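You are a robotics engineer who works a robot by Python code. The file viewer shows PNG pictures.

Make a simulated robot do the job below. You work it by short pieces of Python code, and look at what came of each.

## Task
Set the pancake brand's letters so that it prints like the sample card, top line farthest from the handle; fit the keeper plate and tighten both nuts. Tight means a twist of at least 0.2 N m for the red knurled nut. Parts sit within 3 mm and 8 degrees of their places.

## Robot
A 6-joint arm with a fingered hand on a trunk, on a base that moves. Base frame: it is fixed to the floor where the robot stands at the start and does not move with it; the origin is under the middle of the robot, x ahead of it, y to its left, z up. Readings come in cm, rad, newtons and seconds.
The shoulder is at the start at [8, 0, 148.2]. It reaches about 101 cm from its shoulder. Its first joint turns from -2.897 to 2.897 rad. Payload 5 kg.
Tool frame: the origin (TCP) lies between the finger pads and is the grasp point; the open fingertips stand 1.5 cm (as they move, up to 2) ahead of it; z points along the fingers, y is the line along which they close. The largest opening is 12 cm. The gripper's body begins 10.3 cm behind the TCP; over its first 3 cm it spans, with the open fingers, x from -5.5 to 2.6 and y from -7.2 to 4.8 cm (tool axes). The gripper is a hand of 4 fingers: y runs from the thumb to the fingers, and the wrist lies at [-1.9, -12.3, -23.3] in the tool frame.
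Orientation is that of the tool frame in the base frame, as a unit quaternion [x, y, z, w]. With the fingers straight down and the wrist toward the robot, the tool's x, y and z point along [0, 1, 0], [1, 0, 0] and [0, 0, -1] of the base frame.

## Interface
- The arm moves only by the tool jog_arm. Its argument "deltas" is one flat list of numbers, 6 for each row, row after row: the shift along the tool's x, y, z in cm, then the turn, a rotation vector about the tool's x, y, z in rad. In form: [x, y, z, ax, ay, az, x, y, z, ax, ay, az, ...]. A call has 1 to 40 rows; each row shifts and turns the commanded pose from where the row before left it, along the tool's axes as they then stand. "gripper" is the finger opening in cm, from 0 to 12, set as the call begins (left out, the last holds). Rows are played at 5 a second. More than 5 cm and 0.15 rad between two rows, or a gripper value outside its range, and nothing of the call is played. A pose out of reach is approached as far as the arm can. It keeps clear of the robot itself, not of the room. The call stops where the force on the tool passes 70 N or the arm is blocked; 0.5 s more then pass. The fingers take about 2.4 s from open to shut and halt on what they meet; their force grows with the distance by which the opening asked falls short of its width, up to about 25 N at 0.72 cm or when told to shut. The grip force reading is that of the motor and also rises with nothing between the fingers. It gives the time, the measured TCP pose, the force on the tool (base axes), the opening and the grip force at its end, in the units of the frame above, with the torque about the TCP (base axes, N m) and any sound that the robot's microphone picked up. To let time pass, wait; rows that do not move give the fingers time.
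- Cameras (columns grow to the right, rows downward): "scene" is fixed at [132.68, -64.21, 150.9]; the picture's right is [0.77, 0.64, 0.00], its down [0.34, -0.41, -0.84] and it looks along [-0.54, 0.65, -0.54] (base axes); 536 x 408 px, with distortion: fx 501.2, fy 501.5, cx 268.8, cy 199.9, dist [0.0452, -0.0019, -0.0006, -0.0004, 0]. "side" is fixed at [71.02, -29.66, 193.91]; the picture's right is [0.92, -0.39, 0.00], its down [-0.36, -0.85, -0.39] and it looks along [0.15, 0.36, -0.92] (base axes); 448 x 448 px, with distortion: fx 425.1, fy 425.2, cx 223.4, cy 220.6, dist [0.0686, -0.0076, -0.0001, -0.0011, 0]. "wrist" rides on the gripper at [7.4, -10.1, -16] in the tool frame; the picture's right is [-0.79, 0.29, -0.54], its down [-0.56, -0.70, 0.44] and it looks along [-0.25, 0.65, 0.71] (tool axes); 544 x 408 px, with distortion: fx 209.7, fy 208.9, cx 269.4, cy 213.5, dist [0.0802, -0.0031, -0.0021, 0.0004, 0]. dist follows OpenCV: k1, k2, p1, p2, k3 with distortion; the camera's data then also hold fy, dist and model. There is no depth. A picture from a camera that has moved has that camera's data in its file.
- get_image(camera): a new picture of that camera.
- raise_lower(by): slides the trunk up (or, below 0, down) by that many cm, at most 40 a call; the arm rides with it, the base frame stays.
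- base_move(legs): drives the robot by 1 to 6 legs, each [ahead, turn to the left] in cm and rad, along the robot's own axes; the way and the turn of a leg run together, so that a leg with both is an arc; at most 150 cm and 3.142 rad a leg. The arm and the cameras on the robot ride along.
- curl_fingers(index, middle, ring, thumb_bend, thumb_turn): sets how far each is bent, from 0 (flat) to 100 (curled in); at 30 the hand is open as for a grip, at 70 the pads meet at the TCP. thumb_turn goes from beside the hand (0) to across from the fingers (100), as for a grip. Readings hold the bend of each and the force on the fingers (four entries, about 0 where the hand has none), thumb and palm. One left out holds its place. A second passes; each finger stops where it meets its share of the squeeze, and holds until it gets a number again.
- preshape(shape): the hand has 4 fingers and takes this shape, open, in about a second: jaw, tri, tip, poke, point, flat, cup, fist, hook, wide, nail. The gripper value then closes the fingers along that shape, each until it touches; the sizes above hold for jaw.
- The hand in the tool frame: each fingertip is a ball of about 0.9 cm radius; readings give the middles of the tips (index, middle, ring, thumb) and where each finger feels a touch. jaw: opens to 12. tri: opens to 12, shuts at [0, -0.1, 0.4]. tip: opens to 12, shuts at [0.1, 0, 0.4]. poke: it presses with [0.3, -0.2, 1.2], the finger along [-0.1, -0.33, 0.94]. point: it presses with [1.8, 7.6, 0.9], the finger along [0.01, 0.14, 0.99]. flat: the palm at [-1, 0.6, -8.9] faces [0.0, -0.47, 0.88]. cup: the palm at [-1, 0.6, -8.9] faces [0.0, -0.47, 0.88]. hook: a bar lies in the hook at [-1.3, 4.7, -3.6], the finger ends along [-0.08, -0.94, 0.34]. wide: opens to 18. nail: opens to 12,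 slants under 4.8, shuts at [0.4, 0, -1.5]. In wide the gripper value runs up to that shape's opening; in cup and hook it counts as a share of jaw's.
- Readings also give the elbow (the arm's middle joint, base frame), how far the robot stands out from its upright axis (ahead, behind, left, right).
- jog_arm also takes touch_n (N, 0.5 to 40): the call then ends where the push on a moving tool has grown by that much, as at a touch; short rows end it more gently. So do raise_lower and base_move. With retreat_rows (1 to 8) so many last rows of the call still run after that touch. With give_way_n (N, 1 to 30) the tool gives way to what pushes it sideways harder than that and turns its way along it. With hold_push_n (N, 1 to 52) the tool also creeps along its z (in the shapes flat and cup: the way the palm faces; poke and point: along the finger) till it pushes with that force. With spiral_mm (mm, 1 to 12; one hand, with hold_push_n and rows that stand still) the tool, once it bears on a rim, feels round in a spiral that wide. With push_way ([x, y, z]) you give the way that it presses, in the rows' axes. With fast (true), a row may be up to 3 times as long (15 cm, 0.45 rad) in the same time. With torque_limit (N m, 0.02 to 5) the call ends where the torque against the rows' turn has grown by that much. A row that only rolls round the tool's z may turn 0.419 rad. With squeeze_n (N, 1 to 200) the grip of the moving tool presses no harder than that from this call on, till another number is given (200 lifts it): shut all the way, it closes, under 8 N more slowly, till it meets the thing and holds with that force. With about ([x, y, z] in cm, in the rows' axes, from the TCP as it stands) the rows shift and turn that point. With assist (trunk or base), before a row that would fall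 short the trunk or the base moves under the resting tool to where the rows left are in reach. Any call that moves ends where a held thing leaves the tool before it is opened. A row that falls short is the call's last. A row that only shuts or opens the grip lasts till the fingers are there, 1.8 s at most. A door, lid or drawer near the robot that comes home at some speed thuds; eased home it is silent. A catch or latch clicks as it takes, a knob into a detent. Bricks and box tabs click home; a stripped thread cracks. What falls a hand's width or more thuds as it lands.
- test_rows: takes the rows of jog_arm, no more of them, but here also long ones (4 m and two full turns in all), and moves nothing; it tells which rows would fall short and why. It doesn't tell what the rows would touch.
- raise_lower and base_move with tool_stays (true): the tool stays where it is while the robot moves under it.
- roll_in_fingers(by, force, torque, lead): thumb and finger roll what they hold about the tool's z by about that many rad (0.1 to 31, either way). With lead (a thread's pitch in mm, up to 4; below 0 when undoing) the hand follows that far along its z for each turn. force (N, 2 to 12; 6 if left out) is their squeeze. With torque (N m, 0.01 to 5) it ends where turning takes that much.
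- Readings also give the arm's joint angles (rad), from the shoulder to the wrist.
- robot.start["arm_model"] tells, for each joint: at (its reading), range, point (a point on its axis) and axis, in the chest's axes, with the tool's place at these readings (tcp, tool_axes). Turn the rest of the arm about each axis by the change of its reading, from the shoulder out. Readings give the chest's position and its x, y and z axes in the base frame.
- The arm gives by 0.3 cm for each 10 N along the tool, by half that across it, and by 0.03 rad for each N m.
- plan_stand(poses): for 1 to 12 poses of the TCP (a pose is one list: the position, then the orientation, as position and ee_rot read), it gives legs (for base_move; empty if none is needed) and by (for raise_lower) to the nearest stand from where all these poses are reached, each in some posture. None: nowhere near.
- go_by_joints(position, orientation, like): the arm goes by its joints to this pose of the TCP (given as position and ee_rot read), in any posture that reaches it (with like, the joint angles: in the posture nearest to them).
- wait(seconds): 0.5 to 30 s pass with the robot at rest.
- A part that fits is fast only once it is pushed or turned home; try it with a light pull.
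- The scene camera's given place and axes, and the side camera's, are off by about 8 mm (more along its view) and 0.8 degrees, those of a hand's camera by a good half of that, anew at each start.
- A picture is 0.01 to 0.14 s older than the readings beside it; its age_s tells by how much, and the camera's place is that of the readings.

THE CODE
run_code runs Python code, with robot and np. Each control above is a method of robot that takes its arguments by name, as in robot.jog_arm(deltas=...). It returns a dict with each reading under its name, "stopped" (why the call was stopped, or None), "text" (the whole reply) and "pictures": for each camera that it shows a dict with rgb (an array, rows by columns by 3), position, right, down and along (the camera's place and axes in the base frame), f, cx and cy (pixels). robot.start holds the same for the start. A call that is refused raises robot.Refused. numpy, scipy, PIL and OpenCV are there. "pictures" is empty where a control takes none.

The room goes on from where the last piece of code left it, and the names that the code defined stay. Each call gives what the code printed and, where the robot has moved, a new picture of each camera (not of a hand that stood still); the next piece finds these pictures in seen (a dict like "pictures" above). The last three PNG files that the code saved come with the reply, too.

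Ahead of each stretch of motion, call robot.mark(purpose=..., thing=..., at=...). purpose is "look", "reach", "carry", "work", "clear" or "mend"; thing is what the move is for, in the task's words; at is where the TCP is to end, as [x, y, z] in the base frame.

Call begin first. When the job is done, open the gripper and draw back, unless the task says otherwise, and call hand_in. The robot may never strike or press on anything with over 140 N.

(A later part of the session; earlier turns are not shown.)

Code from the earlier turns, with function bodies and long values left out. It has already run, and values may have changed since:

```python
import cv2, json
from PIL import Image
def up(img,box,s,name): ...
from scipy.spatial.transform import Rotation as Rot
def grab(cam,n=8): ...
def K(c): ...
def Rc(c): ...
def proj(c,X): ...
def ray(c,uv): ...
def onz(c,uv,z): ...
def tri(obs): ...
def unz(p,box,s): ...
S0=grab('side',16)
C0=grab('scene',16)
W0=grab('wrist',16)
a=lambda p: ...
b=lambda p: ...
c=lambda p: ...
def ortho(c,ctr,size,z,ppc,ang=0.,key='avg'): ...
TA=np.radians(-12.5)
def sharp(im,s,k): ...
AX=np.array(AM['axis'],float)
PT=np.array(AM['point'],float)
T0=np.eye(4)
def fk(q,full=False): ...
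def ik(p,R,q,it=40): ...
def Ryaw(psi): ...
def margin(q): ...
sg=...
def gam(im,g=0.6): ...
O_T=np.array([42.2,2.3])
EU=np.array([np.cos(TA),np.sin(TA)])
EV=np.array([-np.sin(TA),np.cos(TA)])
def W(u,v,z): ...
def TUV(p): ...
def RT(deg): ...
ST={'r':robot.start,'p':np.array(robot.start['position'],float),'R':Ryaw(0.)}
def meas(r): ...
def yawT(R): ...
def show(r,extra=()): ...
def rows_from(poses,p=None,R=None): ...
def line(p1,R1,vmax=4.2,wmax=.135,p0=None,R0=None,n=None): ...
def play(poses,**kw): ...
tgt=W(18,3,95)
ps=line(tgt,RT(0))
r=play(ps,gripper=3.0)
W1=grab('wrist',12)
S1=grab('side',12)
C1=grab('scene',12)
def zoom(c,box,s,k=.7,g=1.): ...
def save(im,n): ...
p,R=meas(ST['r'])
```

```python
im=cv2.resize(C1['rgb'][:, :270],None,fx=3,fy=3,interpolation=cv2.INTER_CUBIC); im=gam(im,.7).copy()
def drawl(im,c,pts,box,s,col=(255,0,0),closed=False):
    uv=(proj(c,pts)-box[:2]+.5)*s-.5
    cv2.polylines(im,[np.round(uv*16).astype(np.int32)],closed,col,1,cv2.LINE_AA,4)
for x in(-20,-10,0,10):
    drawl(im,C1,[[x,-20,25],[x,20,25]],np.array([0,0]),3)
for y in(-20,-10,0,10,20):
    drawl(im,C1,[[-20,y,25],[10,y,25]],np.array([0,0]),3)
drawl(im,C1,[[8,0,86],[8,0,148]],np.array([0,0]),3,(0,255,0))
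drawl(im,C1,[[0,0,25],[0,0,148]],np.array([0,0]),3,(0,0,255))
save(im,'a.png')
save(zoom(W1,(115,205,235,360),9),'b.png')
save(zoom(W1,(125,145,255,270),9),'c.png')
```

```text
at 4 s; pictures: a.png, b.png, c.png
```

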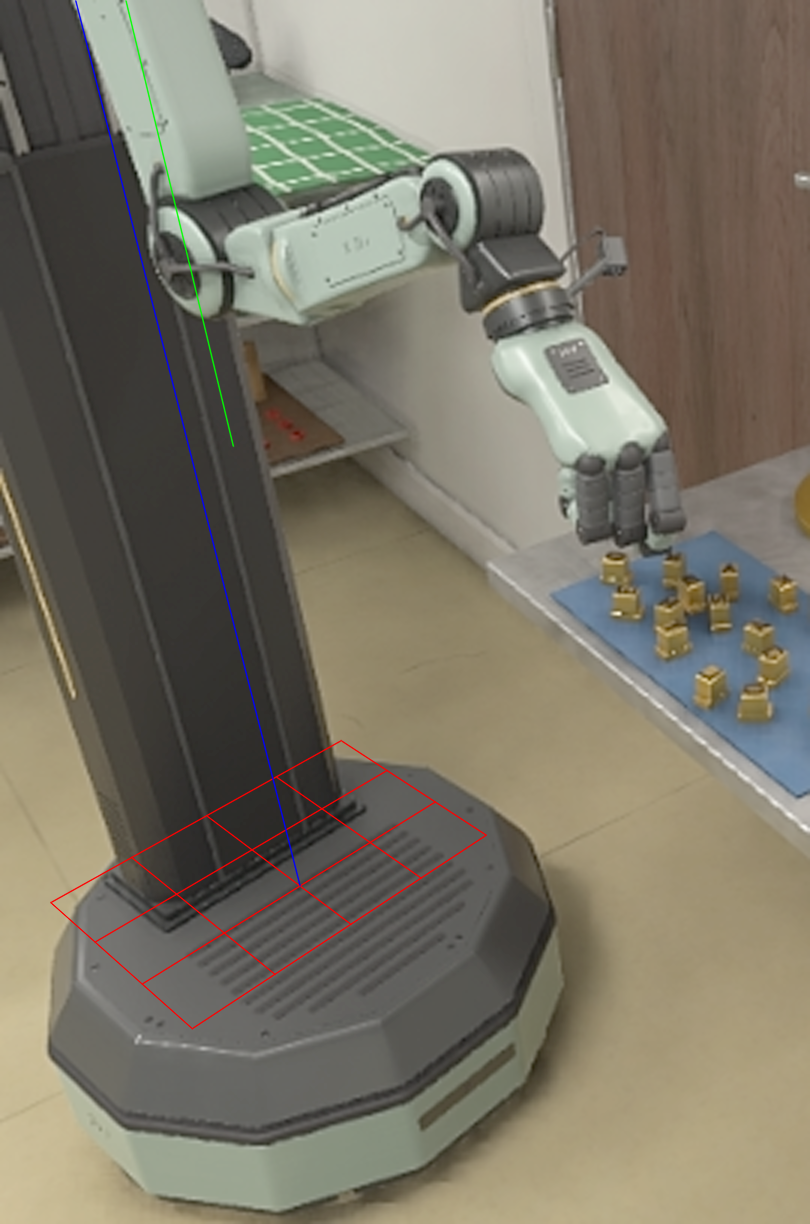

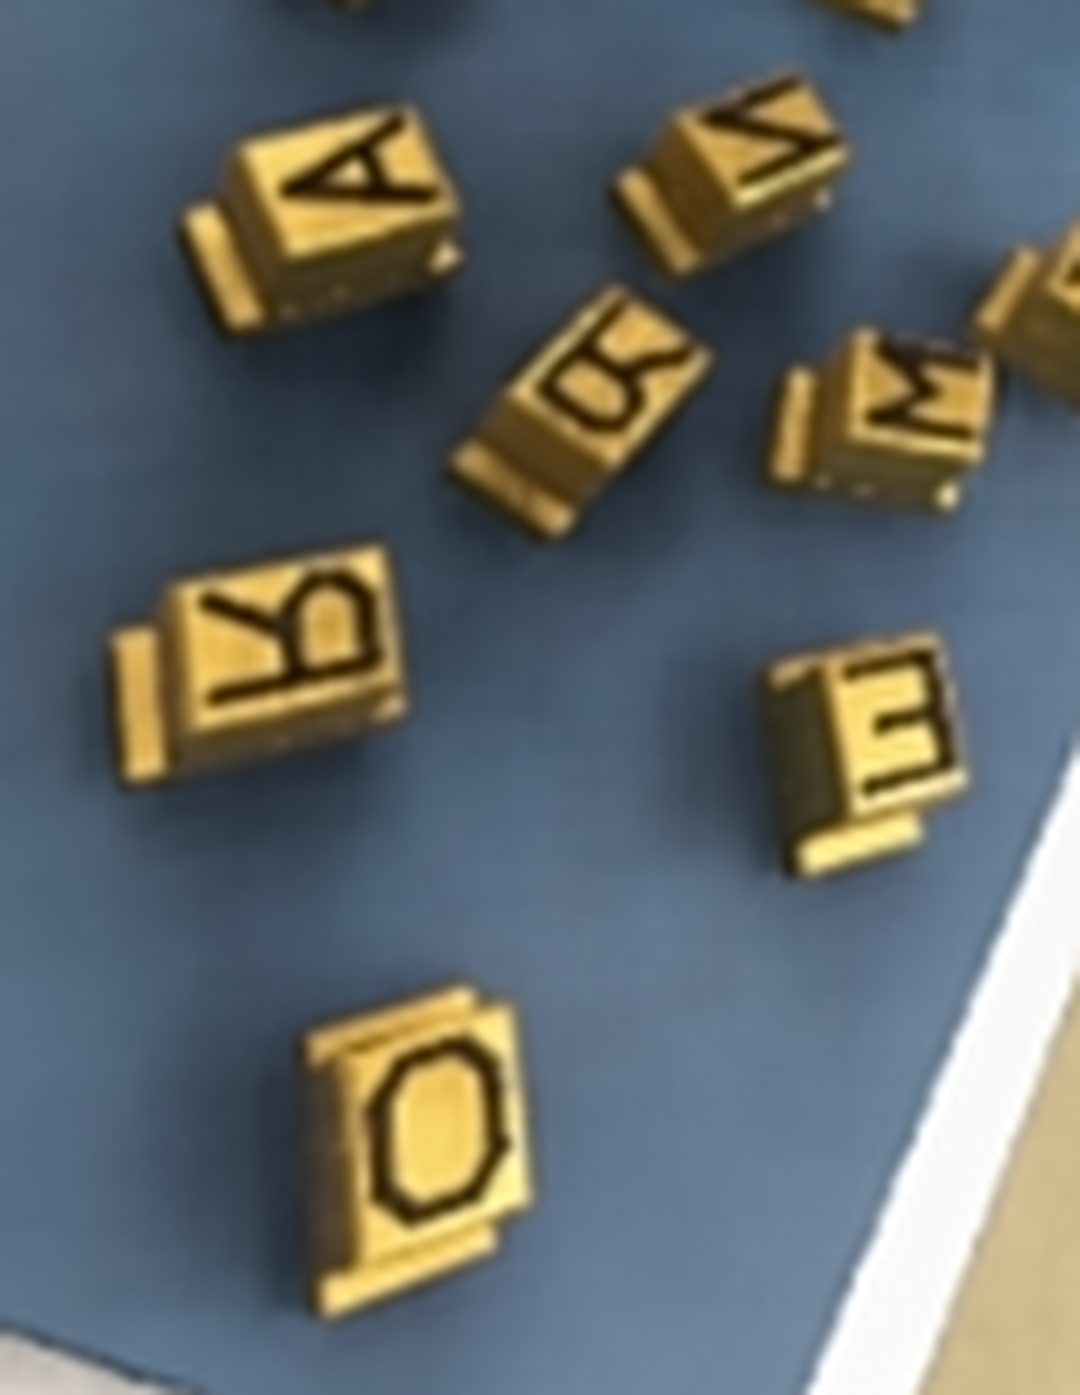

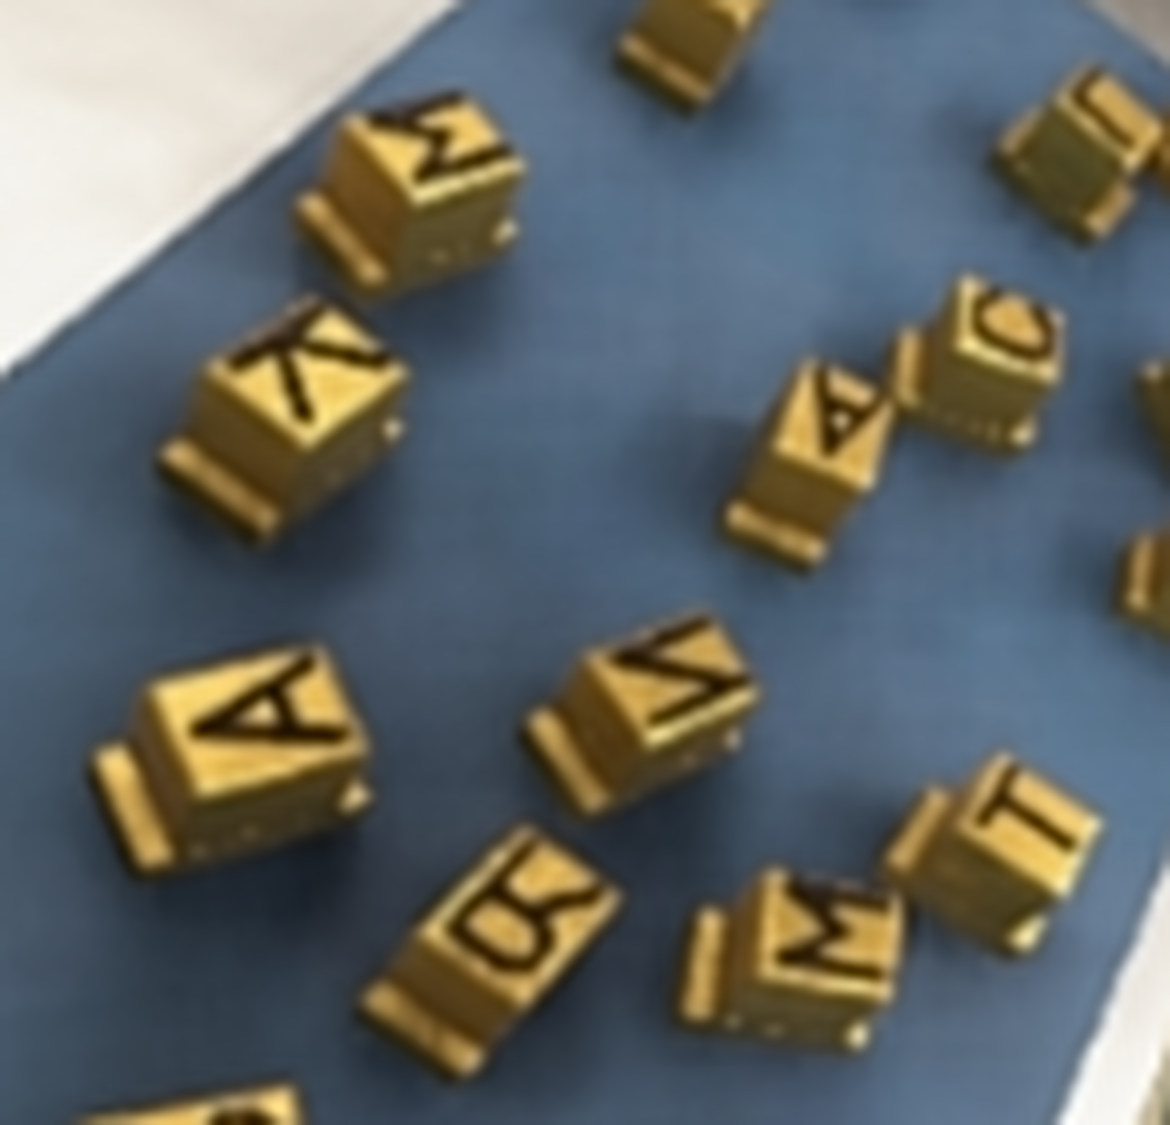

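```python
GL={'O':[[(-.5,1),(.5,1),(1,.55),(1,-.55),(.5,-1),(-.5,-1),(-1,-.55),(-1,.55),(-.5,1)]],
'C':[[(1,.65),(.5,1),(-.5,1),(-1,.55),(-1,-.55),(-.5,-1),(.5,-1),(1,-.65)]],
'G':[[(1,.65),(.5,1),(-.5,1),(-1,.55),(-1,-.55),(-.5,-1),(.5,-1),(1,-.65),(1,-.1),(.1,-.1)]],
'M':[[(-1,-1),(-1,1),(0,-.2),(1,1),(1,-1)]],'N':[[(-1,-1),(-1,1),(1,-1),(1,1)]],
'A':[[(-1,-1),(0,1),(1,-1)],[(-.6,-.25),(.6,-.25)]],
'R':[[(-1,-1),(-1,1),(.45,1),(1,.7),(1,.25),(.45,-.05),(-1,-.05)],[(.2,-.05),(1,-1)]],
'E':[[(1,1),(-1,1),(-1,-1),(1,-1)],[(-1,0),(.5,0)]],'L':[[(-1,1),(-1,-1),(1,-1)]],
'S':[[(1,.7),(.5,1),(-.5,1),(-1,.7),(-1,.3),(-.5,.05),(.5,-.05),(1,-.3),(1,-.7),(.5,-1),(-.5,-1),(-1,-.7)]],
'T':[[(-1,1),(1,1)],[(0,1),(0,-1)]],'K':[[(-1,1),(-1,-1)],[(1,1),(-1,-.2)],[(-.35,.2),(1,-1)]],
'B':[[(-1,-1),(-1,1),(.45,1),(.9,.75),(.9,.3),(.45,.05),(-1,.05)],[(.45,.05),(1,-.25),(1,-.7),(.5,-1),(-1,-1)]]}
DIM=dict(w=1.4,l=1.85,H=2.1,wf=1.42,lf=2.5,hf=.5,gw=.45,gl=.68,gs=.14,gh=.06)
def boxfaces(w,l,z0,z1):
    a,b=w/2,l/2
    return [([(a,-b,z0),(a,b,z0),(a,b,z1),(a,-b,z1)],(1,0,0)),([(-a,-b,z0),(-a,b,z0),(-a,b,z1),(-a,-b,z1)],(-1,0,0)),
            ([(-a,b,z0),(a,b,z0),(a,b,z1),(-a,b,z1)],(0,1,0)),([(-a,-b,z0),(a,-b,z0),(a,-b,z1),(-a,-b,z1)],(0,-1,0)),
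            ([(-a,-b,z1),(a,-b,z1),(a,b,z1),(-a,b,z1)],(0,0,1))]
def blockpolys(c,ch,p,R,D=None):
    D=D or DIM; out=[]; cl=R.T@(c['position']-p)
    for k,(f,n) in enumerate(boxfaces(D['wf'],D['lf'],0,D['hf'])+boxfaces(D['w'],D['l'],D['hf'],D['H'])):
        f=np.array(f,float)
        if (cl-f[0])@np.array(n)>0: out.append((k if k not in(5,6) else k-5,f@R.T+p))
    if ch:
      for st in GL[ch]:
        st=np.array(st,float)*[-D['gw'],D['gl']]
        for A,B in zip(st[:-1],st[1:]):
            d=(B-A)/np.linalg.norm(B-A)*D['gs']/2; n=np.array([-d[1],d[0]]); d=d*.7
            f=np.c_[[A-d-n,B+d-n,B+d+n,A-d+n],np.full(4,D['H']+D['gh'])]; out.append((10,f@R.T+p))
    return out
SS=4
def cover(uv,X,Y):
    n=len(uv); e=np.roll(uv,-1,0)-uv; L=np.linalg.norm(e,axis=1)+1e-9
    sg=np.sign(np.sum(uv[:,0]*np.roll(uv[:,1],-1)-uv[:,1]*np.roll(uv[:,0],-1))) or 1
    nn=sg*np.c_[-e[:,1],e[:,0]]/L[:,None]
    d=[np.clip(((X-uv[i,0])*nn[i,0]+(Y-uv[i,1])*nn[i,1])*SS+.5,0,1) for i in range(n)]
    if n==4: return np.clip(d[0]+d[2]-1,0,1)*np.clip(d[1]+d[3]-1,0,1)
    return np.prod(d,0)
def layers(c,polys,box,sig):
    x0,y0,x1,y1=box; h,w=(y1-y0),(x1-x0)
    xs=(x0+(np.arange(w*SS)+.5)/SS-.5).astype(np.float32); ys=(y0+(np.arange(h*SS)+.5)/SS-.5).astype(np.float32)
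    rem=np.ones((h*SS,w*SS),np.float32); Ls={}
    UV=proj(c,np.vstack([f for k,f in polys])); idx=np.cumsum([0]+[len(f) for k,f in polys])
    for j in range(len(polys)-1,-1,-1):
        k=polys[j][0]; uv=UV[idx[j]:idx[j+1]]
        i0,i1=np.searchsorted(xs,[uv[:,0].min()-.5,uv[:,0].max()+.5]); j0,j1=np.searchsorted(ys,[uv[:,1].min()-.5,uv[:,1].max()+.5])
        if k not in Ls: Ls[k]=np.zeros_like(rem)
        if i1<=i0 or j1<=j0: continue
        m=np.minimum(cover(uv,xs[None,i0:i1],ys[j0:j1,None]),rem[j0:j1,i0:i1]); Ls[k][j0:j1,i0:i1]+=m; rem[j0:j1,i0:i1]-=m
    f=lambda m: cv2.GaussianBlur(m,(0,0),sig*SS).reshape(h,SS,w,SS).mean((1,3))
    return {k:f(m) for k,m in Ls.items()},f(rem)
def Rz(deg): return Rot.from_euler('z',np.radians(deg-90)+TA).as_matrix()
def getimg(c): return c['avg'] if 'avg' in c else c['rgb'].astype(np.float32)
class Patch:
    def __init__(s,c,ch,p,R,others=(),pad=3,sig=.65,excl=None):
        s.ch=ch; s.sig=sig; uv=proj(c,np.vstack([f for k,f in blockpolys(c,None,p,R)])); Hh,Ww=c['rgb'].shape[:2]
        s.box=(max(0,int(uv[:,0].min())-pad-1),max(0,int(uv[:,1].min())-pad-1),min(Ww,int(uv[:,0].max())+pad+3),min(Hh,int(uv[:,1].max())+pad+3))
        x0,y0,x1,y1=s.box; s.im=getimg(c)[y0:y1,x0:x1]
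        L,bg=layers(c,blockpolys(c,None,p,R),s.box,.3)
        ker=lambda r:cv2.getStructuringElement(cv2.MORPH_ELLIPSE,(2*r+1,2*r+1))
        m=cv2.dilate((bg<.5).astype(np.uint8),ker(pad))>0
        for po,Ro in others:
            L,b2=layers(c,blockpolys(c,None,po,Ro),s.box,.3); mo=cv2.dilate((b2<.5).astype(np.uint8),ker(2))>0
            if np.linalg.norm(po-c['position'])>np.linalg.norm(p-c['position']): mo&=bg>.05
            m&=~mo
        if excl is not None: m&=~excl[y0:y1,x0:x1]
        s.m=m; Y,X=np.mgrid[y0:y1,x0:x1]; s.X=(X-X.mean())/10; s.Y=(Y-Y.mean())/10
    def res(s,c,p,R,D=None,sig=None,img=False):
        L,bg=layers(c,blockpolys(c,s.ch,p,R,D),s.box,sig or s.sig)
        A=np.stack(list(L.values())+[bg,bg*s.X,bg*s.Y,bg*s.X*s.X,bg*s.X*s.Y,bg*s.Y*s.Y],-1); Am=A[s.m].astype(float)
        pri=np.array([[45,30,15] if k==10 else [220,175,80] if k in(4,9) else [110,85,30] for k in L]+[[70,90,120]]+[[0,0,0]]*5,float)
        lam=.15; co=np.linalg.solve(Am.T@Am+lam*np.eye(A.shape[-1]),Am.T@s.im[s.m]+lam*pri)
        if img: return A@co
        return (Am@co-s.im[s.m]).ravel()
def lsq(f,x0,step,it=12,fs=12.,tol=1e-3):
    x=np.array(x0,float); step=np.ones(len(x))*step; cost=lambda r:np.sum(np.sqrt(1+(r/fs)**2)); r=f(x); c0=cost(r)
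    for k in range(it):
        J=np.stack([(f(x+step*e)-r) for e in np.eye(len(x))],1); w=1/np.sqrt(1+(r/fs)**2); Hs=J.T@(J*w[:,None])
        d=-np.linalg.solve(Hs+1e-6*np.eye(len(x)),J.T@(r*w))*step; ok=False
        for g in(1.5,.7,.25):
            r2=f(x+g*d); c2=cost(r2)
            if c2<c0: ok=True;break
        if not ok: break
        x=x+g*d; r=r2; dc=c0-c2; c0=c2
        if dc<tol*.1*c0: break
    return x,np.sqrt(np.mean(r**2)),Hs/np.outer(step,step)
raw={'O1':(160,460,45),'E':(372,548,45),'R3':(288,305,305),'R4':(450,350,175),'A5':(475,208,135),'N':(605,345,150),'M7':(525,485,118),'T':(643,550,90),'K':(645,110,175),'M10':(815,72,155),'A11':(812,325,190),'C':(962,385,108),'L13':(925,595,105),'O14':(1075,548,50),'L15':(1200,360,267),'G':(1335,440,345),'B':(1078,110,185),'S':(1322,120,55)}
ZM=86.0; LET={}
for k,(x,y,a_) in raw.items():
    P_=W(24.4+(x-720)/40,9.2-(y-380)/40,88.2); X=onz(W1,proj(W1,P_),ZM+DIM['H']+.05)[0]; LET[k]=np.r_[TUV(X)[:2],a_]
def lpose(k,x=None): x=LET[k] if x is None else x; return W(x[0],x[1],ZM),Rz(x[2])
import time;t=time.time()
for rep in range(2):
  for k in LET:
    pa=Patch(W1,k[0],*lpose(k),others=[lpose(o) for o in LET if o!=k and np.linalg.norm(LET[o][:2]-LET[k][:2])<7])
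    x,rms,_=lsq(lambda x:pa.res(W1,*lpose(k,x)),LET[k],[.01,.01,.5]); LET[k]=x
    if rep: print(k,x,round(rms,1))
print(time.time()-t)
near=['O1','E','R3','R4','A5','N','M7','K','T']; PA={k:Patch(W1,k[0],*lpose(k),others=[lpose(o) for o in LET if o!=k and np.linalg.norm(LET[o][:2]-LET[k][:2])<7]) for k in near}
keys=list(DIM)
for rep in range(4):
    x,rms,_=lsq(lambda x:np.concatenate([PA[k].res(W1,*lpose(k),dict(zip(keys,x[:-1])),x[-1]) for k in near]),[DIM[k] for k in keys]+[.65 if rep==0 else sg],.01,it=3)
    DIM=dict(zip(keys,x[:-1])); sg=x[-1]
    for k in near: LET[k]=lsq(lambda x:PA[k].res(W1,*lpose(k,x),sig=sg),LET[k],[.01,.01,.5],it=3)[0]
    print({k:round(v,3) for k,v in DIM.items()},sg,rms)
def tile(ims,s=6,n=5):
    h=max(i.shape[0] for i in ims); w=max(i.shape[1] for i in ims); ims=[np.pad(i,((0,h-i.shape[0]+1),(0,w-i.shape[1]+1),(0,0))) for i in ims]
    while len(ims)%n: ims.append(np.zeros_like(ims[0]))
    return np.clip(cv2.resize(np.vstack([np.hstack(ims[i:i+n]) for i in range(0,len(ims),n)]).astype(np.float32),None,fx=s,fy=s,interpolation=cv2.INTER_CUBIC),0,255).astype(np.uint8)
save(tile(sum([[PA[k].im,PA[k].res(W1,*lpose(k),sig=sg,img=True)*PA[k].m[...,None]] for k in near],[]),5,6),'a.png')
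```

```text
O1 [10.417  7.13  40.086] 17.6
E [15.695  4.938 39.322] 16.8
R3 [ 13.609  11.013 311.801] 14.0
R4 [ 17.625   9.959 171.765] 12.9
A5 [ 18.106  13.57  145.088] 15.8
N [ 21.473  10.14  153.156] 12.7
M7 [ 19.428   6.638 112.064] 14.0
T [22.511  4.889 88.882] 12.4
K [ 22.433  15.934 174.264] 20.6
M10 [ 26.686  16.885 160.671] 14.6
A11 [ 26.581  10.363 192.437] 12.3
C [ 30.219   8.982 110.796] 15.3
L13 [ 29.405   3.76  104.025] 13.7
O14 [33.214  5.035 51.889] 12.1
L15 [ 36.426   9.588 262.274] 9.9
G [ 39.794   7.686 348.188] 16.9
B [ 33.36   15.987 182.786] 11.4
S [39.469 15.633 32.207] 18.0
7.558502197265625
{'w': np.float64(1.449), 'l': np.float64(1.806), 'H': np.float64(2.08), 'wf': np.float64(1.462), 'lf': np.float64(2.507), 'hf': np.float64(0.292), 'gw': np.float64(0.472), 'gl': np.float64(0.664), 'gs': np.float64(0.188), 'gh': np.float64(0.122)} 0.7442722088830517 12.947610466641484
{'w': np.float64(1.454), 'l': np.float64(1.807), 'H': np.float64(2.079), 'wf': np.float64(1.47), 'lf': np.float64(2.51), 'hf': np.float64(0.284), 'gw': np.float64(0.472), 'gl': np.float64(0.663), 'gs': np.float64(0.189), 'gh': np.float64(0.129)} 0.743698372620869 12.77307914935585
{'w': np.float64(1.456), 'l': np.float64(1.807), 'H': np.float64(2.081), 'wf': np.float64(1.471), 'lf': np.float64(2.509), 'hf': np.float64(0.282), 'gw': np.float64(0.472), 'gl': np.float64(0.663), 'gs': np.float64(0.19), 'gh': np.float64(0.13)} 0.7429590198743756 12.767897404709318
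{'w': np.float64(1.456), 'l': np.float64(1.807), 'H': np.float64(2.081), 'wf': np.float64(1.472), 'lf': np.float64(2.509), 'hf': np.float64(0.284), 'gw': np.float64(0.472), 'gl': np.float64(0.663), 'gs': np.float64(0.19), 'gh': np.float64(0.13)} 0.7427721320207369 12.767192534501904
at 4 s; pictures: a.png
```

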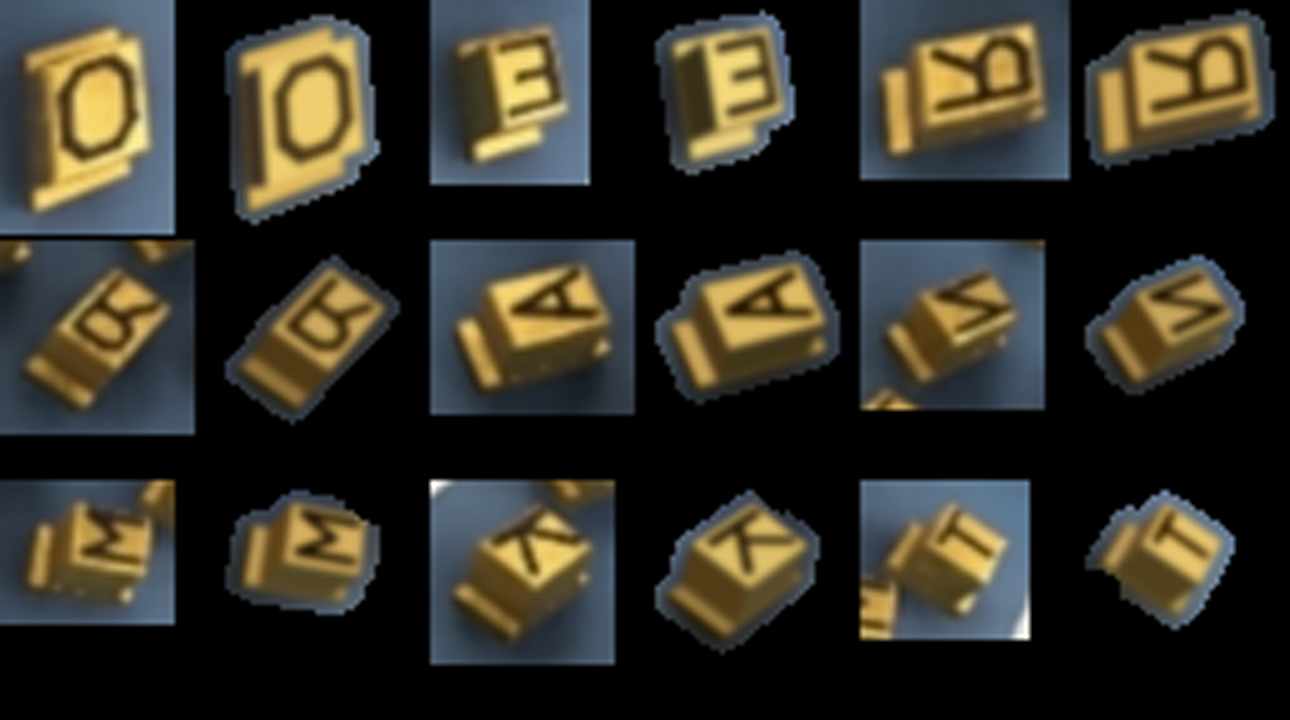

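```python
def gap(k,grip,o,m=.4):
    x=LET[k]; a_=np.radians(x[2]+(0 if grip=='L' else 90)); h=(.9 if grip=='L' else .72)+.9; best=9
    for sg in(1,-1):
        for off in (h,h+m):
            c_=x[:2]+sg*off*np.array([np.cos(a_),np.sin(a_)]); y=LET[o]; b_=np.radians(y[2]); d=c_-y[:2]
            l=np.abs([d@[np.cos(b_),np.sin(b_)],d@[-np.sin(b_),np.cos(b_)]])-[.9,.72]; best=min(best,np.linalg.norm(np.maximum(l,0))-.9)
    return best
for k in LET:
    print(k,round(LET[k][2]),{g:[(o,round(float(gap(k,g,o)),2)) for o in LET if o!=k and gap(k,g,o)<.6] for g in 'LN'})
# closed-form arm check (table frame)
WT=np.linalg.inv(T0)@np.r_[PT[5],1]; print(WT)
def armq(p,R,bu,bv,hd,H,q=None):
    Rb=Rot.from_euler('z',np.radians(hd)+TA).as_matrix(); pc=Rb.T@(p-W(bu,bv,H)); Rr=Rb.T@R
    w=pc+Rr@WT[:3]; az=np.arctan2(w[1],w[0]-8)
    if q is None:
        rel=(np.arctan2(Rr[1,1],Rr[0,1])-az+np.pi)%(2*np.pi)-np.pi
        q=[-az,.3,0,1.5,.6*np.sin(rel),-1.4,-rel]
    q,e=ik(pc,Rr,q,60); T,ax,pt=fk(q,True)
    return q,e,pt[2]
print(armq(*meas(ST['r']),*TUV(np.array([0,0,0.]))[:2],12.5,148.15))
```

```text
O1 40 {'L': [], 'N': []}
E 40 {'L': [('M7', 0.39)], 'N': []}
R3 312 {'L': [], 'N': []}
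R4 173 {'L': [('R3', 0.02), ('N', -0.31)], 'N': [('A5', -0.17), ('M7', 0.38)]}
A5 145 {'L': [], 'N': [('R4', 0.25)]}
N 153 {'L': [('R4', 0.2)], 'N': [('M7', 0.08)]}
M7 112 {'L': [('R4', -0.41)], 'N': [('E', 0.25)]}
T 88 {'L': [], 'N': [('M7', 0.15)]}
K 173 {'L': [('M10', 0.39)], 'N': []}
M10 161 {'L': [], 'N': []}
A11 192 {'L': [('C', 0.46)], 'N': []}
C 111 {'L': [], 'N': []}
L13 104 {'L': [], 'N': [('O14', -0.01)]}
O14 52 {'L': [], 'N': []}
L15 262 {'L': [], 'N': [('G', 0.07)]}
G 348 {'L': [('L15', -0.12)], 'N': []}
B 183 {'L': [], 'N': []}
S 32 {'L': [], 'N': []}
[ -1.941 -12.288 -23.301   1.   ]
(array([-0.052,  0.089,  0.   ,  1.9  , -0.168, -1.363,  0.247]), np.float64(6.788168552409584e-06), array([ 15.439,   0.4  , -40.204]))
at 4 s; pictures: none, as the robot has not moved
```

```python
BR=np.array([36.3,48.2]); 
def cell(r_,c_): return BR+[(c_-2)*1.8,(1-r_)*3.2]
def fastq(uv,z,yaw,su,sv,H,tilt=0):
    R=RT(yaw)@Rot.from_euler('y',np.radians(tilt)).as_matrix(); w=W(*uv,z)+R@WT[:3]-W(su,sv,H); d=np.hypot(w[0],w[1]); L=np.linalg.norm(w)
    l1=np.linalg.norm(PT[3]-PT[1]); l2=np.linalg.norm(PT[5]-PT[3])
    if L>l1+l2-.01: return L,9,np.array([0,0,0.])
    a1=np.arctan2(w[2],d)-np.arccos((l1*l1+L*L-l2*l2)/(2*l1*L)); h=np.r_[w[:2]/d,0]; el=l1*(np.cos(a1)*h+[0,0,np.sin(a1)])
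    f=(w-el)/l2; ax=R@(T0[:3,:3].T@AX[6]); return L,np.arccos(f@ax),el
plan=[('G',78,(0,1),180),('L15',172,(2,1),0),('R3',42,(2,4),180),('A11',102,(0,3),0),('O1',40,(0,0),90),('O14',52,(2,3),90),('S',45,(2,0),90),('L13',104,(2,2),90),('N',153,(0,2),90),('M10',161,(0,4),90),('E',130,(1,2),180),('M7',22,(1,0),0),('C',21,(1,4),0),('A5',145,(1,1),90),('R4',173,(1,3),90)]
res=[]
for H in range(136,157,2):
  for su in range(14,52,3):
    for sv in range(-26,-2,2):
        Lm=0;bm=0;em=0;who=None
        for k,yp,rc,yq in plan:
            for z in(87.5,92):
                L,b_,el=fastq(LET[k][:2],z,yp,su,sv,H); Lm=max(Lm,L)
                if b_>bm: bm=b_;who=k
                em=min(em,el[:2]@EV)
            L,b_,el=fastq(cell(*rc),89,yq,su,sv,H); Lm=max(Lm,L)
            if b_>bm: bm=b_;who=k+'p'
        res.append((min((74.5-Lm)/20,2.0-bm),H,su,sv,round(Lm,1),round(bm,2),who,round(em,1)))
res.sort(reverse=True)
for x in res[:25]: print(x)
```

```text
(np.float64(-0.03804113681101429), 156, 29, -4, np.float64(74.3), np.float64(2.04), 'M7', np.float64(-23.1))
(np.float64(-0.04360274380809104), 156, 26, -4, np.float64(75.0), np.float64(2.04), 'L15', np.float64(-20.5))
(np.float64(-0.05830308623411007), 154, 29, -6, np.float64(74.7), np.float64(2.06), 'M7', np.float64(-25.6))
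(np.float64(-0.07179207725003334), 156, 35, -6, np.float64(74.6), np.float64(2.07), 'M7', np.float64(-21.1))
(np.float64(-0.07195803121695876), 156, 32, -4, np.float64(73.6), np.float64(2.07), 'M7', np.float64(-27.5))
(np.float64(-0.09153323523554668), 154, 29, -4, np.float64(73.1), np.float64(2.09), 'M7', np.float64(-23.5))
(np.float64(-0.0921406548373156), 156, 38, -6, np.float64(74.2), np.float64(2.09), 'M7', np.float64(-22.3))
(np.float64(-0.09646573321308605), 154, 26, -4, np.float64(73.9), np.float64(2.1), 'L15', np.float64(-20.7))
(np.float64(-0.09655487100964022), 154, 32, -6, np.float64(74.0), np.float64(2.1), 'M7', np.float64(-27.6))
(np.float64(-0.09761440702434498), 156, 35, -4, np.float64(73.1), np.float64(2.1), 'M7', np.float64(-22.8))
(np.float64(-0.09773911042110495), 154, 35, -8, np.float64(75.1), np.float64(2.1), 'M7', np.float64(-22.1))
(np.float64(-0.10191487892432471), 156, 50, -6, np.float64(74.6), np.float64(2.1), 'M7', np.float64(-18.1))
(np.float64(-0.10501491843168953), 156, 41, -6, np.float64(73.9), np.float64(2.11), 'M7', np.float64(-16.6))
(np.float64(-0.10978038800199563), 156, 47, -6, np.float64(73.7), np.float64(2.11), 'M7', np.float64(-17.9))
(np.float64(-0.11082216663960676), 156, 44, -6, np.float64(73.7), np.float64(2.11), 'M7', np.float64(-16.7))
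(np.float64(-0.111497843525866), 152, 29, -6, np.float64(73.6), np.float64(2.11), 'M7', np.float64(-26.0))
(np.float64(-0.11571237688988933), 156, 38, -4, np.float64(72.6), np.float64(2.12), 'M7', np.float64(-20.3))
(np.float64(-0.11900234217130734), 152, 32, -8, np.float64(74.5), np.float64(2.12), 'M7', np.float64(-26.6))
(np.float64(-0.11953194206234308), 156, 50, -4, np.float64(73.2), np.float64(2.12), 'M7', np.float64(-19.9))
(np.float64(-0.12048422865498543), 154, 38, -8, np.float64(74.7), np.float64(2.12), 'M7', np.float64(-27.6))
(np.float64(-0.1254521520518126), 154, 35, -6, np.float64(73.5), np.float64(2.13), 'M7', np.float64(-21.4))
(np.float64(-0.1258669826917691), 152, 26, -6, np.float64(74.4), np.float64(2.13), 'L15', np.float64(-28.6))
(np.float64(-0.12612693871314873), 154, 32, -4, np.float64(72.4), np.float64(2.13), 'M7', np.float64(-28.0))
(np.float64(-0.12672500893455751), 156, 41, -4, np.float64(72.3), np.float64(2.13), 'M7', np.float64(-16.8))
(np.float64(-0.12856594897898388), 156, 47, -4, np.float64(72.2), np.float64(2.13), 'M7', np.float64(-19.7))
at 4 s; pictures: none, as the robot has not moved
```

```python
l1=np.linalg.norm(PT[3]-PT[1]); l2=np.linalg.norm(PT[5]-PT[3]); AX7=T0[:3,:3].T@AX[6]
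def RTt(yaw,tilt): return RT(yaw)@Rot.from_euler('y',np.radians(tilt)).as_matrix()
def vq(uv,z,yaw,tilt,SH):
    R=RTt(yaw,tilt); w=W(*uv,z)+R@WT[:3]-SH; d=np.hypot(w[:,0],w[:,1]); L=np.linalg.norm(w,axis=1)
    a1=np.arctan2(w[:,2],d)-np.arccos(np.clip((l1*l1+L*L-l2*l2)/(2*l1*L),-1,1)); h=np.c_[w[:,:2]/d[:,None],0*d]; el=l1*(np.cos(a1)[:,None]*h+np.sin(a1)[:,None]*[0,0,1])
    f=w-el; f/=np.linalg.norm(f,axis=1,keepdims=True); b_=np.arccos(f@(R@AX7))
    return np.minimum((74.5-L)/20,2.0-b_),el
G_=np.array([(su,sv,H) for H in range(130,157,2) for su in range(-20,52,2) for sv in range(-30,-7,2)]); SH=np.array([W(*g) for g in G_])
def itemm(k,yp,rc,yq,tilts):
    M=np.array([np.minimum(vq(LET[k][:2],92,yp,t,SH)[0],vq(cell(*rc),89,yq,t,SH)[0]) for t in tilts]); return M
for tl in (10,15,20):
    tilts=np.arange(-tl,tl+1,5); Ms=[itemm(*it,tilts) for it in plan]; m=np.min([M.max(0) for M in Ms],0)
    for i in np.argsort(-m)[:4]:
        print(tl,G_[i],round(m[i],2),[(it[0],int(tilts[M[:,i].argmax()]),round(float(M[:,i].max()),2),round(float(M[len(tilts)//2,i]),2)) for it,M in zip(plan,Ms)])
```

```text
10 [ 32  -8 156] 0.05 [('G', -10, 0.05, -0.11), ('L15', -10, 0.17, 0.1), ('R3', -5, 0.09, 0.07), ('A11', 10, 0.24, 0.1), ('O1', 10, 0.13, 0.04), ('O14', 5, 0.55, 0.53), ('S', -5, 0.74, 0.74), ('L13', 0, 0.66, 0.66), ('N', -10, 0.51, 0.5), ('M10', -10, 0.5, 0.47), ('E', -10, 0.15, -0.0), ('M7', 10, 0.05, -0.01), ('C', 10, 0.32, 0.23), ('A5', -5, 0.63, 0.62), ('R4', -10, 0.62, 0.6)]
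10 [ 28  -8 154] 0.04 [('G', -10, 0.06, -0.1), ('L15', -10, 0.04, -0.02), ('R3', -5, 0.09, 0.07), ('A11', 10, 0.31, 0.17), ('O1', 10, 0.11, 0.02), ('O14', -5, 0.76, 0.75), ('S', -10, 0.81, 0.79), ('L13', -5, 0.55, 0.5), ('N', -10, 0.56, 0.54), ('M10', -10, 0.48, 0.33), ('E', -10, 0.16, 0.0), ('M7', 10, 0.06, -0.01), ('C', 10, 0.44, 0.3), ('A5', -10, 0.69, 0.67), ('R4', -10, 0.64, 0.46)]
10 [ 34  -8 156] 0.03 [('G', -10, 0.07, -0.09), ('L15', -5, 0.18, 0.14), ('R3', 0, 0.1, 0.1), ('A11', 10, 0.23, 0.09), ('O1', 10, 0.12, 0.03), ('O14', 5, 0.46, 0.44), ('S', -5, 0.74, 0.74), ('L13', -5, 0.74, 0.73), ('N', -5, 0.51, 0.51), ('M10', -10, 0.51, 0.49), ('E', -10, 0.17, 0.02), ('M7', 10, 0.03, -0.04), ('C', 10, 0.26, 0.18), ('A5', -5, 0.63, 0.63), ('R4', -10, 0.63, 0.61)]
10 [ 32 -10 154] 0.03 [('G', -10, 0.03, -0.14), ('L15', -10, 0.15, 0.07), ('R3', -5, 0.07, 0.05), ('A11', 10, 0.22, 0.08), ('O1', 10, 0.12, 0.02), ('O14', 5, 0.69, 0.64), ('S', -5, 0.74, 0.74), ('L13', -10, 0.74, 0.72), ('N', -10, 0.5, 0.49), ('M10', -10, 0.49, 0.43), ('E', -10, 0.13, -0.03), ('M7', 10, 0.04, -0.04), ('C', 10, 0.33, 0.22), ('A5', -5, 0.62, 0.62), ('R4', -10, 0.62, 0.56)]
15 [ 30  -8 156] 0.1 [('G', -15, 0.1, -0.13), ('L15', -10, 0.13, 0.06), ('R3', -5, 0.11, 0.04), ('A11', 15, 0.3, 0.11), ('O1', 15, 0.18, 0.05), ('O14', 0, 0.7, 0.7), ('S', -5, 0.74, 0.73), ('L13', -5, 0.6, 0.59), ('N', -10, 0.5, 0.49), ('M10', -15, 0.49, 0.43), ('E', -15, 0.19, -0.03), ('M7', 15, 0.1, 0.01), ('C', 15, 0.42, 0.24), ('A5', -10, 0.62, 0.61), ('R4', -10, 0.61, 0.57)]
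15 [ 30 -10 154] 0.08 [('G', -15, 0.08, -0.16), ('L15', -10, 0.11, 0.03), ('R3', -5, 0.1, 0.03), ('A11', 15, 0.29, 0.09), ('O1', 15, 0.18, 0.04), ('O14', 0, 0.7, 0.7), ('S', -5, 0.74, 0.73), ('L13', -10, 0.73, 0.71), ('N', -10, 0.5, 0.48), ('M10', -15, 0.48, 0.39), ('E', -15, 0.18, -0.05), ('M7', 15, 0.1, -0.01), ('C', 15, 0.41, 0.22), ('A5', -10, 0.62, 0.61), ('R4', -10, 0.61, 0.51)]
15 [ 36 -10 156] 0.07 [('G', -15, 0.08, -0.16), ('L15', 0, 0.2, 0.2), ('R3', -5, 0.09, 0.05), ('A11', 15, 0.19, 0.0), ('O1', 15, 0.19, 0.05), ('O14', 10, 0.58, 0.47), ('S', 0, 0.67, 0.67), ('L13', -5, 0.67, 0.67), ('N', -5, 0.44, 0.44), ('M10', -10, 0.44, 0.43), ('E', -15, 0.18, -0.04), ('M7', 15, 0.07, -0.03), ('C', 15, 0.29, 0.14), ('A5', -5, 0.56, 0.56), ('R4', -5, 0.56, 0.55)]
15 [ 32  -8 156] 0.07 [('G', -15, 0.12, -0.11), ('L15', -10, 0.17, 0.1), ('R3', -5, 0.09, 0.07), ('A11', 15, 0.29, 0.1), ('O1', 15, 0.17, 0.04), ('O14', 5, 0.55, 0.53), ('S', -5, 0.74, 0.74), ('L13', 0, 0.66, 0.66), ('N', -10, 0.51, 0.5), ('M10', -10, 0.5, 0.47), ('E', -15, 0.22, -0.0), ('M7', 15, 0.07, -0.01), ('C', 15, 0.35, 0.23), ('A5', -5, 0.63, 0.62), ('R4', -10, 0.62, 0.6)]
20 [ 30  -8 156] 0.11 [('G', -20, 0.16, -0.13), ('L15', -10, 0.13, 0.06), ('R3', -5, 0.11, 0.04), ('A11', 20, 0.34, 0.11), ('O1', 20, 0.21, 0.05), ('O14', 0, 0.7, 0.7), ('S', -5, 0.74, 0.73), ('L13', -5, 0.6, 0.59), ('N', -10, 0.5, 0.49), ('M10', -15, 0.49, 0.43), ('E', -20, 0.25, -0.03), ('M7', 20, 0.11, 0.01), ('C', 15, 0.42, 0.24), ('A5', -10, 0.62, 0.61), ('R4', -10, 0.61, 0.57)]
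20 [ 34 -10 156] 0.1 [('G', -20, 0.12, -0.18), ('L15', -5, 0.16, 0.16), ('R3', -5, 0.1, 0.02), ('A11', 20, 0.25, 0.01), ('O1', 20, 0.24, 0.06), ('O14', 5, 0.63, 0.56), ('S', -5, 0.67, 0.67), ('L13', -5, 0.67, 0.66), ('N', -5, 0.44, 0.43), ('M10', -10, 0.43, 0.41), ('E', -20, 0.23, -0.06), ('M7', 20, 0.11, -0.01), ('C', 20, 0.37, 0.15), ('A5', -5, 0.56, 0.55), ('R4', -10, 0.55, 0.54)]
20 [ 30 -10 154] 0.1 [('G', -20, 0.14, -0.16), ('L15', -10, 0.11, 0.03), ('R3', -5, 0.1, 0.03), ('A11', 20, 0.34, 0.09), ('O1', 20, 0.22, 0.04), ('O14', 0, 0.7, 0.7), ('S', -5, 0.74, 0.73), ('L13', -10, 0.73, 0.71), ('N', -10, 0.5, 0.48), ('M10', -15, 0.48, 0.39), ('E', -20, 0.24, -0.05), ('M7', 20, 0.12, -0.01), ('C', 20, 0.46, 0.22), ('A5', -10, 0.62, 0.61), ('R4', -10, 0.61, 0.51)]
20 [ 42 -12 156] 0.09 [('G', -20, 0.09, -0.21), ('L15', 10, 0.2, 0.07), ('R3', -5, 0.1, 0.02), ('A11', 20, 0.11, -0.13), ('O1', 20, 0.25, 0.07), ('O14', 15, 0.55, 0.36), ('S', 5, 0.58, 0.58), ('L13', 0, 0.59, 0.59), ('N', 0, 0.36, 0.36), ('M10', -5, 0.36, 0.36), ('E', -20, 0.21, -0.09), ('M7', 20, 0.1, -0.07), ('C', 20, 0.25, 0.01), ('A5', 0, 0.47, 0.47), ('R4', 0, 0.48, 0.48)]
at 4 s; pictures: none, as the robot has not moved
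```

```python
plan=[('O14',52,(0,0),90),('L13',14,(2,2),0),('M10',71,(0,4),0),('L15',-98,(2,1),90),('G',-12,(0,1),90),('S',45,(2,0),90),('O1',40,(2,3),90),('R3',-48,(2,4),90),('N',-27,(0,2),90),('E',-50,(1,2),0),('M7',22,(1,0),0),('C',21,(1,4),0)]
extra=[('A5',55,(0,3),0),('A11',102,(1,1),0),('R4',83,(1,3),0),('L13',104,(2,2),90),('A5',145,(0,3),90)]
G_=np.array([(su,sv,H) for H in range(130,157,2) for su in range(-34,-9,2) for sv in range(-10,30,2)]); SH=np.array([W(*g) for g in G_])
Ms=[itemm(*it,[0])[0] for it in plan]; m=np.min(Ms,0); Me=[itemm(*it,[0])[0] for it in extra]
for i in np.argsort(-m)[:14]:
    eb=min((vq(LET[it[0]][:2],90,it[1],0,SH[i:i+1])[1][0,:2]@EU) for it in plan)
    print(G_[i],round(m[i],2),'elbow',round(eb,1),[round(float(M[i]),2) for M in Ms],[round(float(M[i]),2) for M in Me])
print(onz(S0,[(58,170),(2,80),(0,242),(60,232),(62,238)],0.), TUV(onz(S0,[(0,242),(62,234)],0.)))
save(zoom(S1,(0,0,224,448),3,g=.8),'a.png')
```

```text
[-10  22 156] 0.29 elbow -18.8 [0.48, 0.76, 0.35, 0.38, 0.42, 0.56, 0.3, 0.29, 0.36, 0.7, 0.63, 0.6] [0.37, 0.07, 0.08, 0.09, -0.18]
[-10  18 154] 0.29 elbow -19.9 [0.46, 0.76, 0.36, 0.29, 0.43, 0.58, 0.32, 0.32, 0.37, 0.69, 0.65, 0.58] [0.39, 0.04, 0.08, 0.04, -0.22]
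[-10  20 154] 0.28 elbow -19.8 [0.45, 0.76, 0.33, 0.31, 0.46, 0.61, 0.28, 0.34, 0.4, 0.73, 0.61, 0.63] [0.36, 0.03, 0.05, 0.03, -0.23]
[-12  22 154] 0.28 elbow -17.4 [0.46, 0.76, 0.32, 0.35, 0.42, 0.55, 0.29, 0.28, 0.35, 0.71, 0.61, 0.6] [0.34, 0.04, 0.06, 0.07, -0.22]
[-10  24 156] 0.28 elbow -17.6 [0.47, 0.77, 0.33, 0.41, 0.45, 0.57, 0.28, 0.31, 0.38, 0.74, 0.6, 0.63] [0.34, 0.06, 0.07, 0.1, -0.18]
[-10  20 156] 0.28 elbow -19.5 [0.46, 0.73, 0.38, 0.36, 0.4, 0.54, 0.33, 0.28, 0.33, 0.66, 0.66, 0.56] [0.4, 0.08, 0.1, 0.09, -0.17]
[-12  20 152] 0.27 elbow -18.1 [0.43, 0.73, 0.3, 0.28, 0.45, 0.6, 0.27, 0.32, 0.38, 0.74, 0.59, 0.63] [0.33, 0.0, 0.03, 0.01, -0.27]
[-12  24 154] 0.26 elbow -16.4 [0.45, 0.74, 0.3, 0.38, 0.44, 0.57, 0.26, 0.29, 0.37, 0.75, 0.58, 0.64] [0.31, 0.04, 0.04, 0.08, -0.22]
[-10  16 154] 0.26 elbow -19.2 [0.46, 0.71, 0.39, 0.26, 0.4, 0.56, 0.36, 0.3, 0.33, 0.64, 0.69, 0.54] [0.44, 0.06, 0.11, 0.04, -0.2]
[-12  20 154] 0.26 elbow -18.0 [0.45, 0.74, 0.35, 0.33, 0.39, 0.53, 0.32, 0.26, 0.32, 0.67, 0.64, 0.56] [0.38, 0.05, 0.08, 0.07, -0.21]
[-14  22 152] 0.26 elbow -15.7 [0.44, 0.73, 0.3, 0.32, 0.4, 0.54, 0.27, 0.26, 0.33, 0.72, 0.58, 0.6] [0.32, 0.02, 0.03, 0.05, -0.26]
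[-12  18 152] 0.26 elbow -18.2 [0.44, 0.75, 0.33, 0.26, 0.42, 0.58, 0.3, 0.3, 0.35, 0.7, 0.62, 0.59] [0.37, 0.01, 0.05, 0.01, -0.26]
[-10  18 156] 0.26 elbow -19.5 [0.43, 0.69, 0.4, 0.33, 0.37, 0.52, 0.32, 0.26, 0.3, 0.62, 0.7, 0.51] [0.44, 0.09, 0.13, 0.09, -0.16]
[-10  26 156] 0.26 elbow -16.0 [0.46, 0.75, 0.3, 0.44, 0.47, 0.58, 0.26, 0.32, 0.41, 0.78, 0.57, 0.67] [0.31, 0.06, 0.05, 0.11, -0.18]
[[ 35.072 104.816   0.   ]
 [ 21.541 172.334   0.   ]
 [  0.37   76.714   0.   ]
 [ 27.359  70.891   0.   ]
 [ 27.457  67.485   0.   ]] [[-56.945  63.596   0.   ]
 [-28.435  62.534   0.   ]]
at 4 s; pictures: a.png
```

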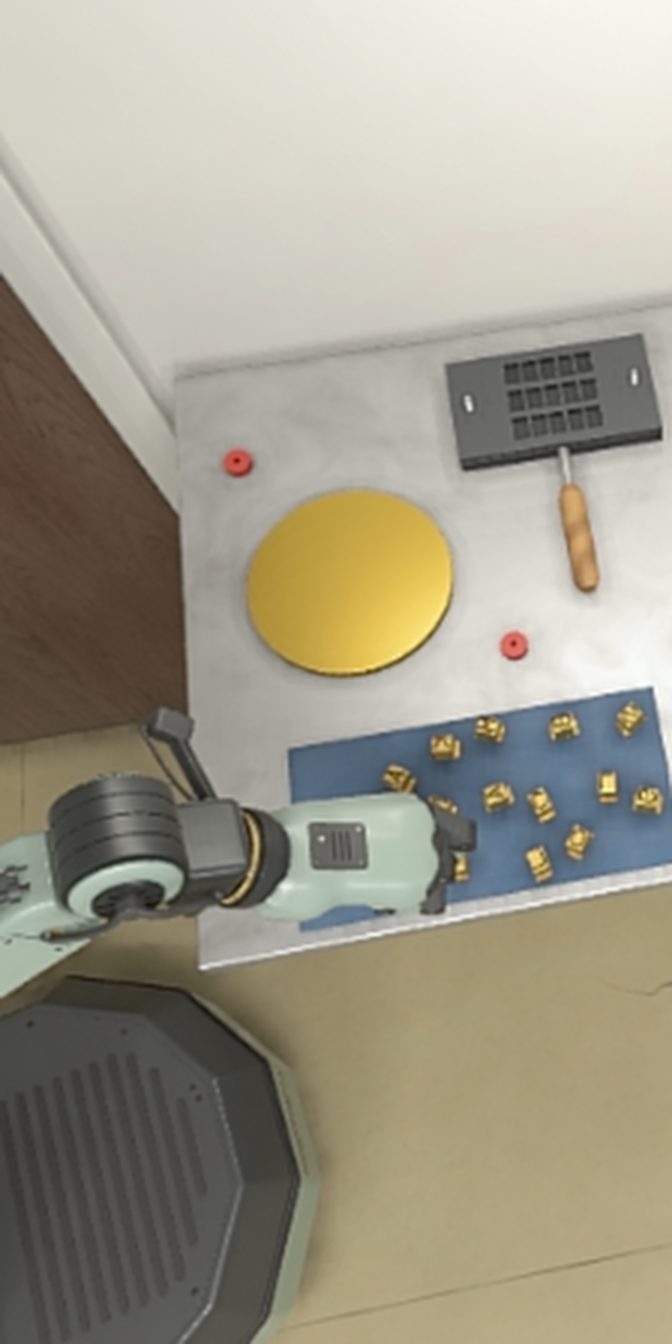

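```python
b0=TUV(np.array([0,0,0.]))[:2]; h0=12.5
for hd in np.arange(55,80,.25):
    b1=np.array([-14,18])-8*np.array([np.cos(np.radians(hd)),np.sin(np.radians(hd))]); d=b1-b0
    if np.degrees(np.arctan2(d[1],d[0]))<=(hd+h0)/2: break
th=np.radians(hd-h0); Larc=np.linalg.norm(d)*th/2/np.sin(th/2); print(b0,b1,hd,th,Larc)
robot.mark(purpose='reach',thing='letter O',at=W(*LET['O14'][:2],88).tolist())
r=robot.base_move(legs=[[float(Larc),float(th)]],tool_stays=True); show(r,('robot x, y, heading','joint angles','elbow','chest position'))
if r['stopped'] is None:
    r=robot.raise_lower(by=5,tool_stays=True); show(r,('chest position',))
    r=robot.preshape(shape='tip'); show(r,('fingertips','bend','joint angles','stands out'))
ST['r']=r; ST['p'],ST['R']=meas(r); print(r['text'])
```

```text
[-40.702 -11.379] [-16.505  10.402] 71.75 1.0341075818066403 34.05350035270114
t 12.8 stop None uvz [18.175  3.169 94.9  ] yaw 0.6 zax [ 0.002  0.007 -1.   ] F [-0.6, -0.2, 0.7] open 2.99 grip 0.0 ff [0.0, 0.1, 0.0, 0.0, 0.0, 0.0]
   robot x, y, heading [28.22, 16.34, 1.038]
   joint angles [1.965, -0.248, 0.0, 2.243, 0.412, -1.489, -0.642]
   elbow [28.51, 28.14, 107.69]
   chest position [28.17, 16.13, 148.16]
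t 14.2 stop None uvz [18.209  3.156 94.9  ] yaw 0.6 zax [ 0.001  0.006 -1.   ] F [-0.3, -0.4, 0.5] open 2.99 grip 0.0 ff [0.0, 0.1, 0.0, 0.0, 0.0, 0.1]
   chest position [28.3, 16.24, 153.0]
t 15.1 stop None uvz [18.199  3.154 94.91 ] yaw 0.6 zax [ 0.001  0.006 -1.   ] F [-0.1, -0.3, -0.1] open 10.97 grip 0.0 ff [0.0, 0.1, 0.0, 0.0, 0.0, 0.1]
   fingertips [[-0.05, 6.9, 0.28], [-1.27, -0.44, -5.55], [-3.3, -0.81, -6.45], [0.16, -6.81, 0.31]]
   bend [31.0, 93.0, 95.0, 31.0, 97.0]
   joint angles [1.963, -0.278, 0.0, 2.122, 0.421, -1.351, -0.703]
   stands out [29.6, 29.6, 33.8, 43.1]
time_s: 15.1
position: [60.65, 1.44, 94.91]
ee_rot: [0.777, 0.63, 0.002, -0.002]
ft_force: [-0.1, -0.3, -0.1]
moment: [-0.01, -0.01, -0.02]
opening: 10.97
grasp_force: 0.0
shape: tip
bend: [31.0, 93.0, 95.0, 31.0, 97.0]
finger forces: [0.0, 0.1, 0.0, 0.0, 0.0, 0.1]
fingertips: [[-0.05, 6.9, 0.28], [-1.27, -0.44, -5.55], [-3.3, -0.81, -6.45], [0.16, -6.81, 0.31]]
joint angles: [1.963, -0.278, 0.0, 2.122, 0.421, -1.351, -0.703]
elbow: [27.76, 29.06, 112.92]
trunk travel left (down, up): [-81.1, 2.9]
robot x, y, heading: [28.22, 16.34, 1.038]
stands out: [29.6, 29.6, 33.8, 43.1]
chest position: [28.3, 16.23, 153.0]
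chest axes: [[0.5066, 0.8622, 0.0], [-0.8622, 0.5066, 0.0], [0.0, 0.0, 1.0]]
at 15 s; pictures: scene, wrist, side
```

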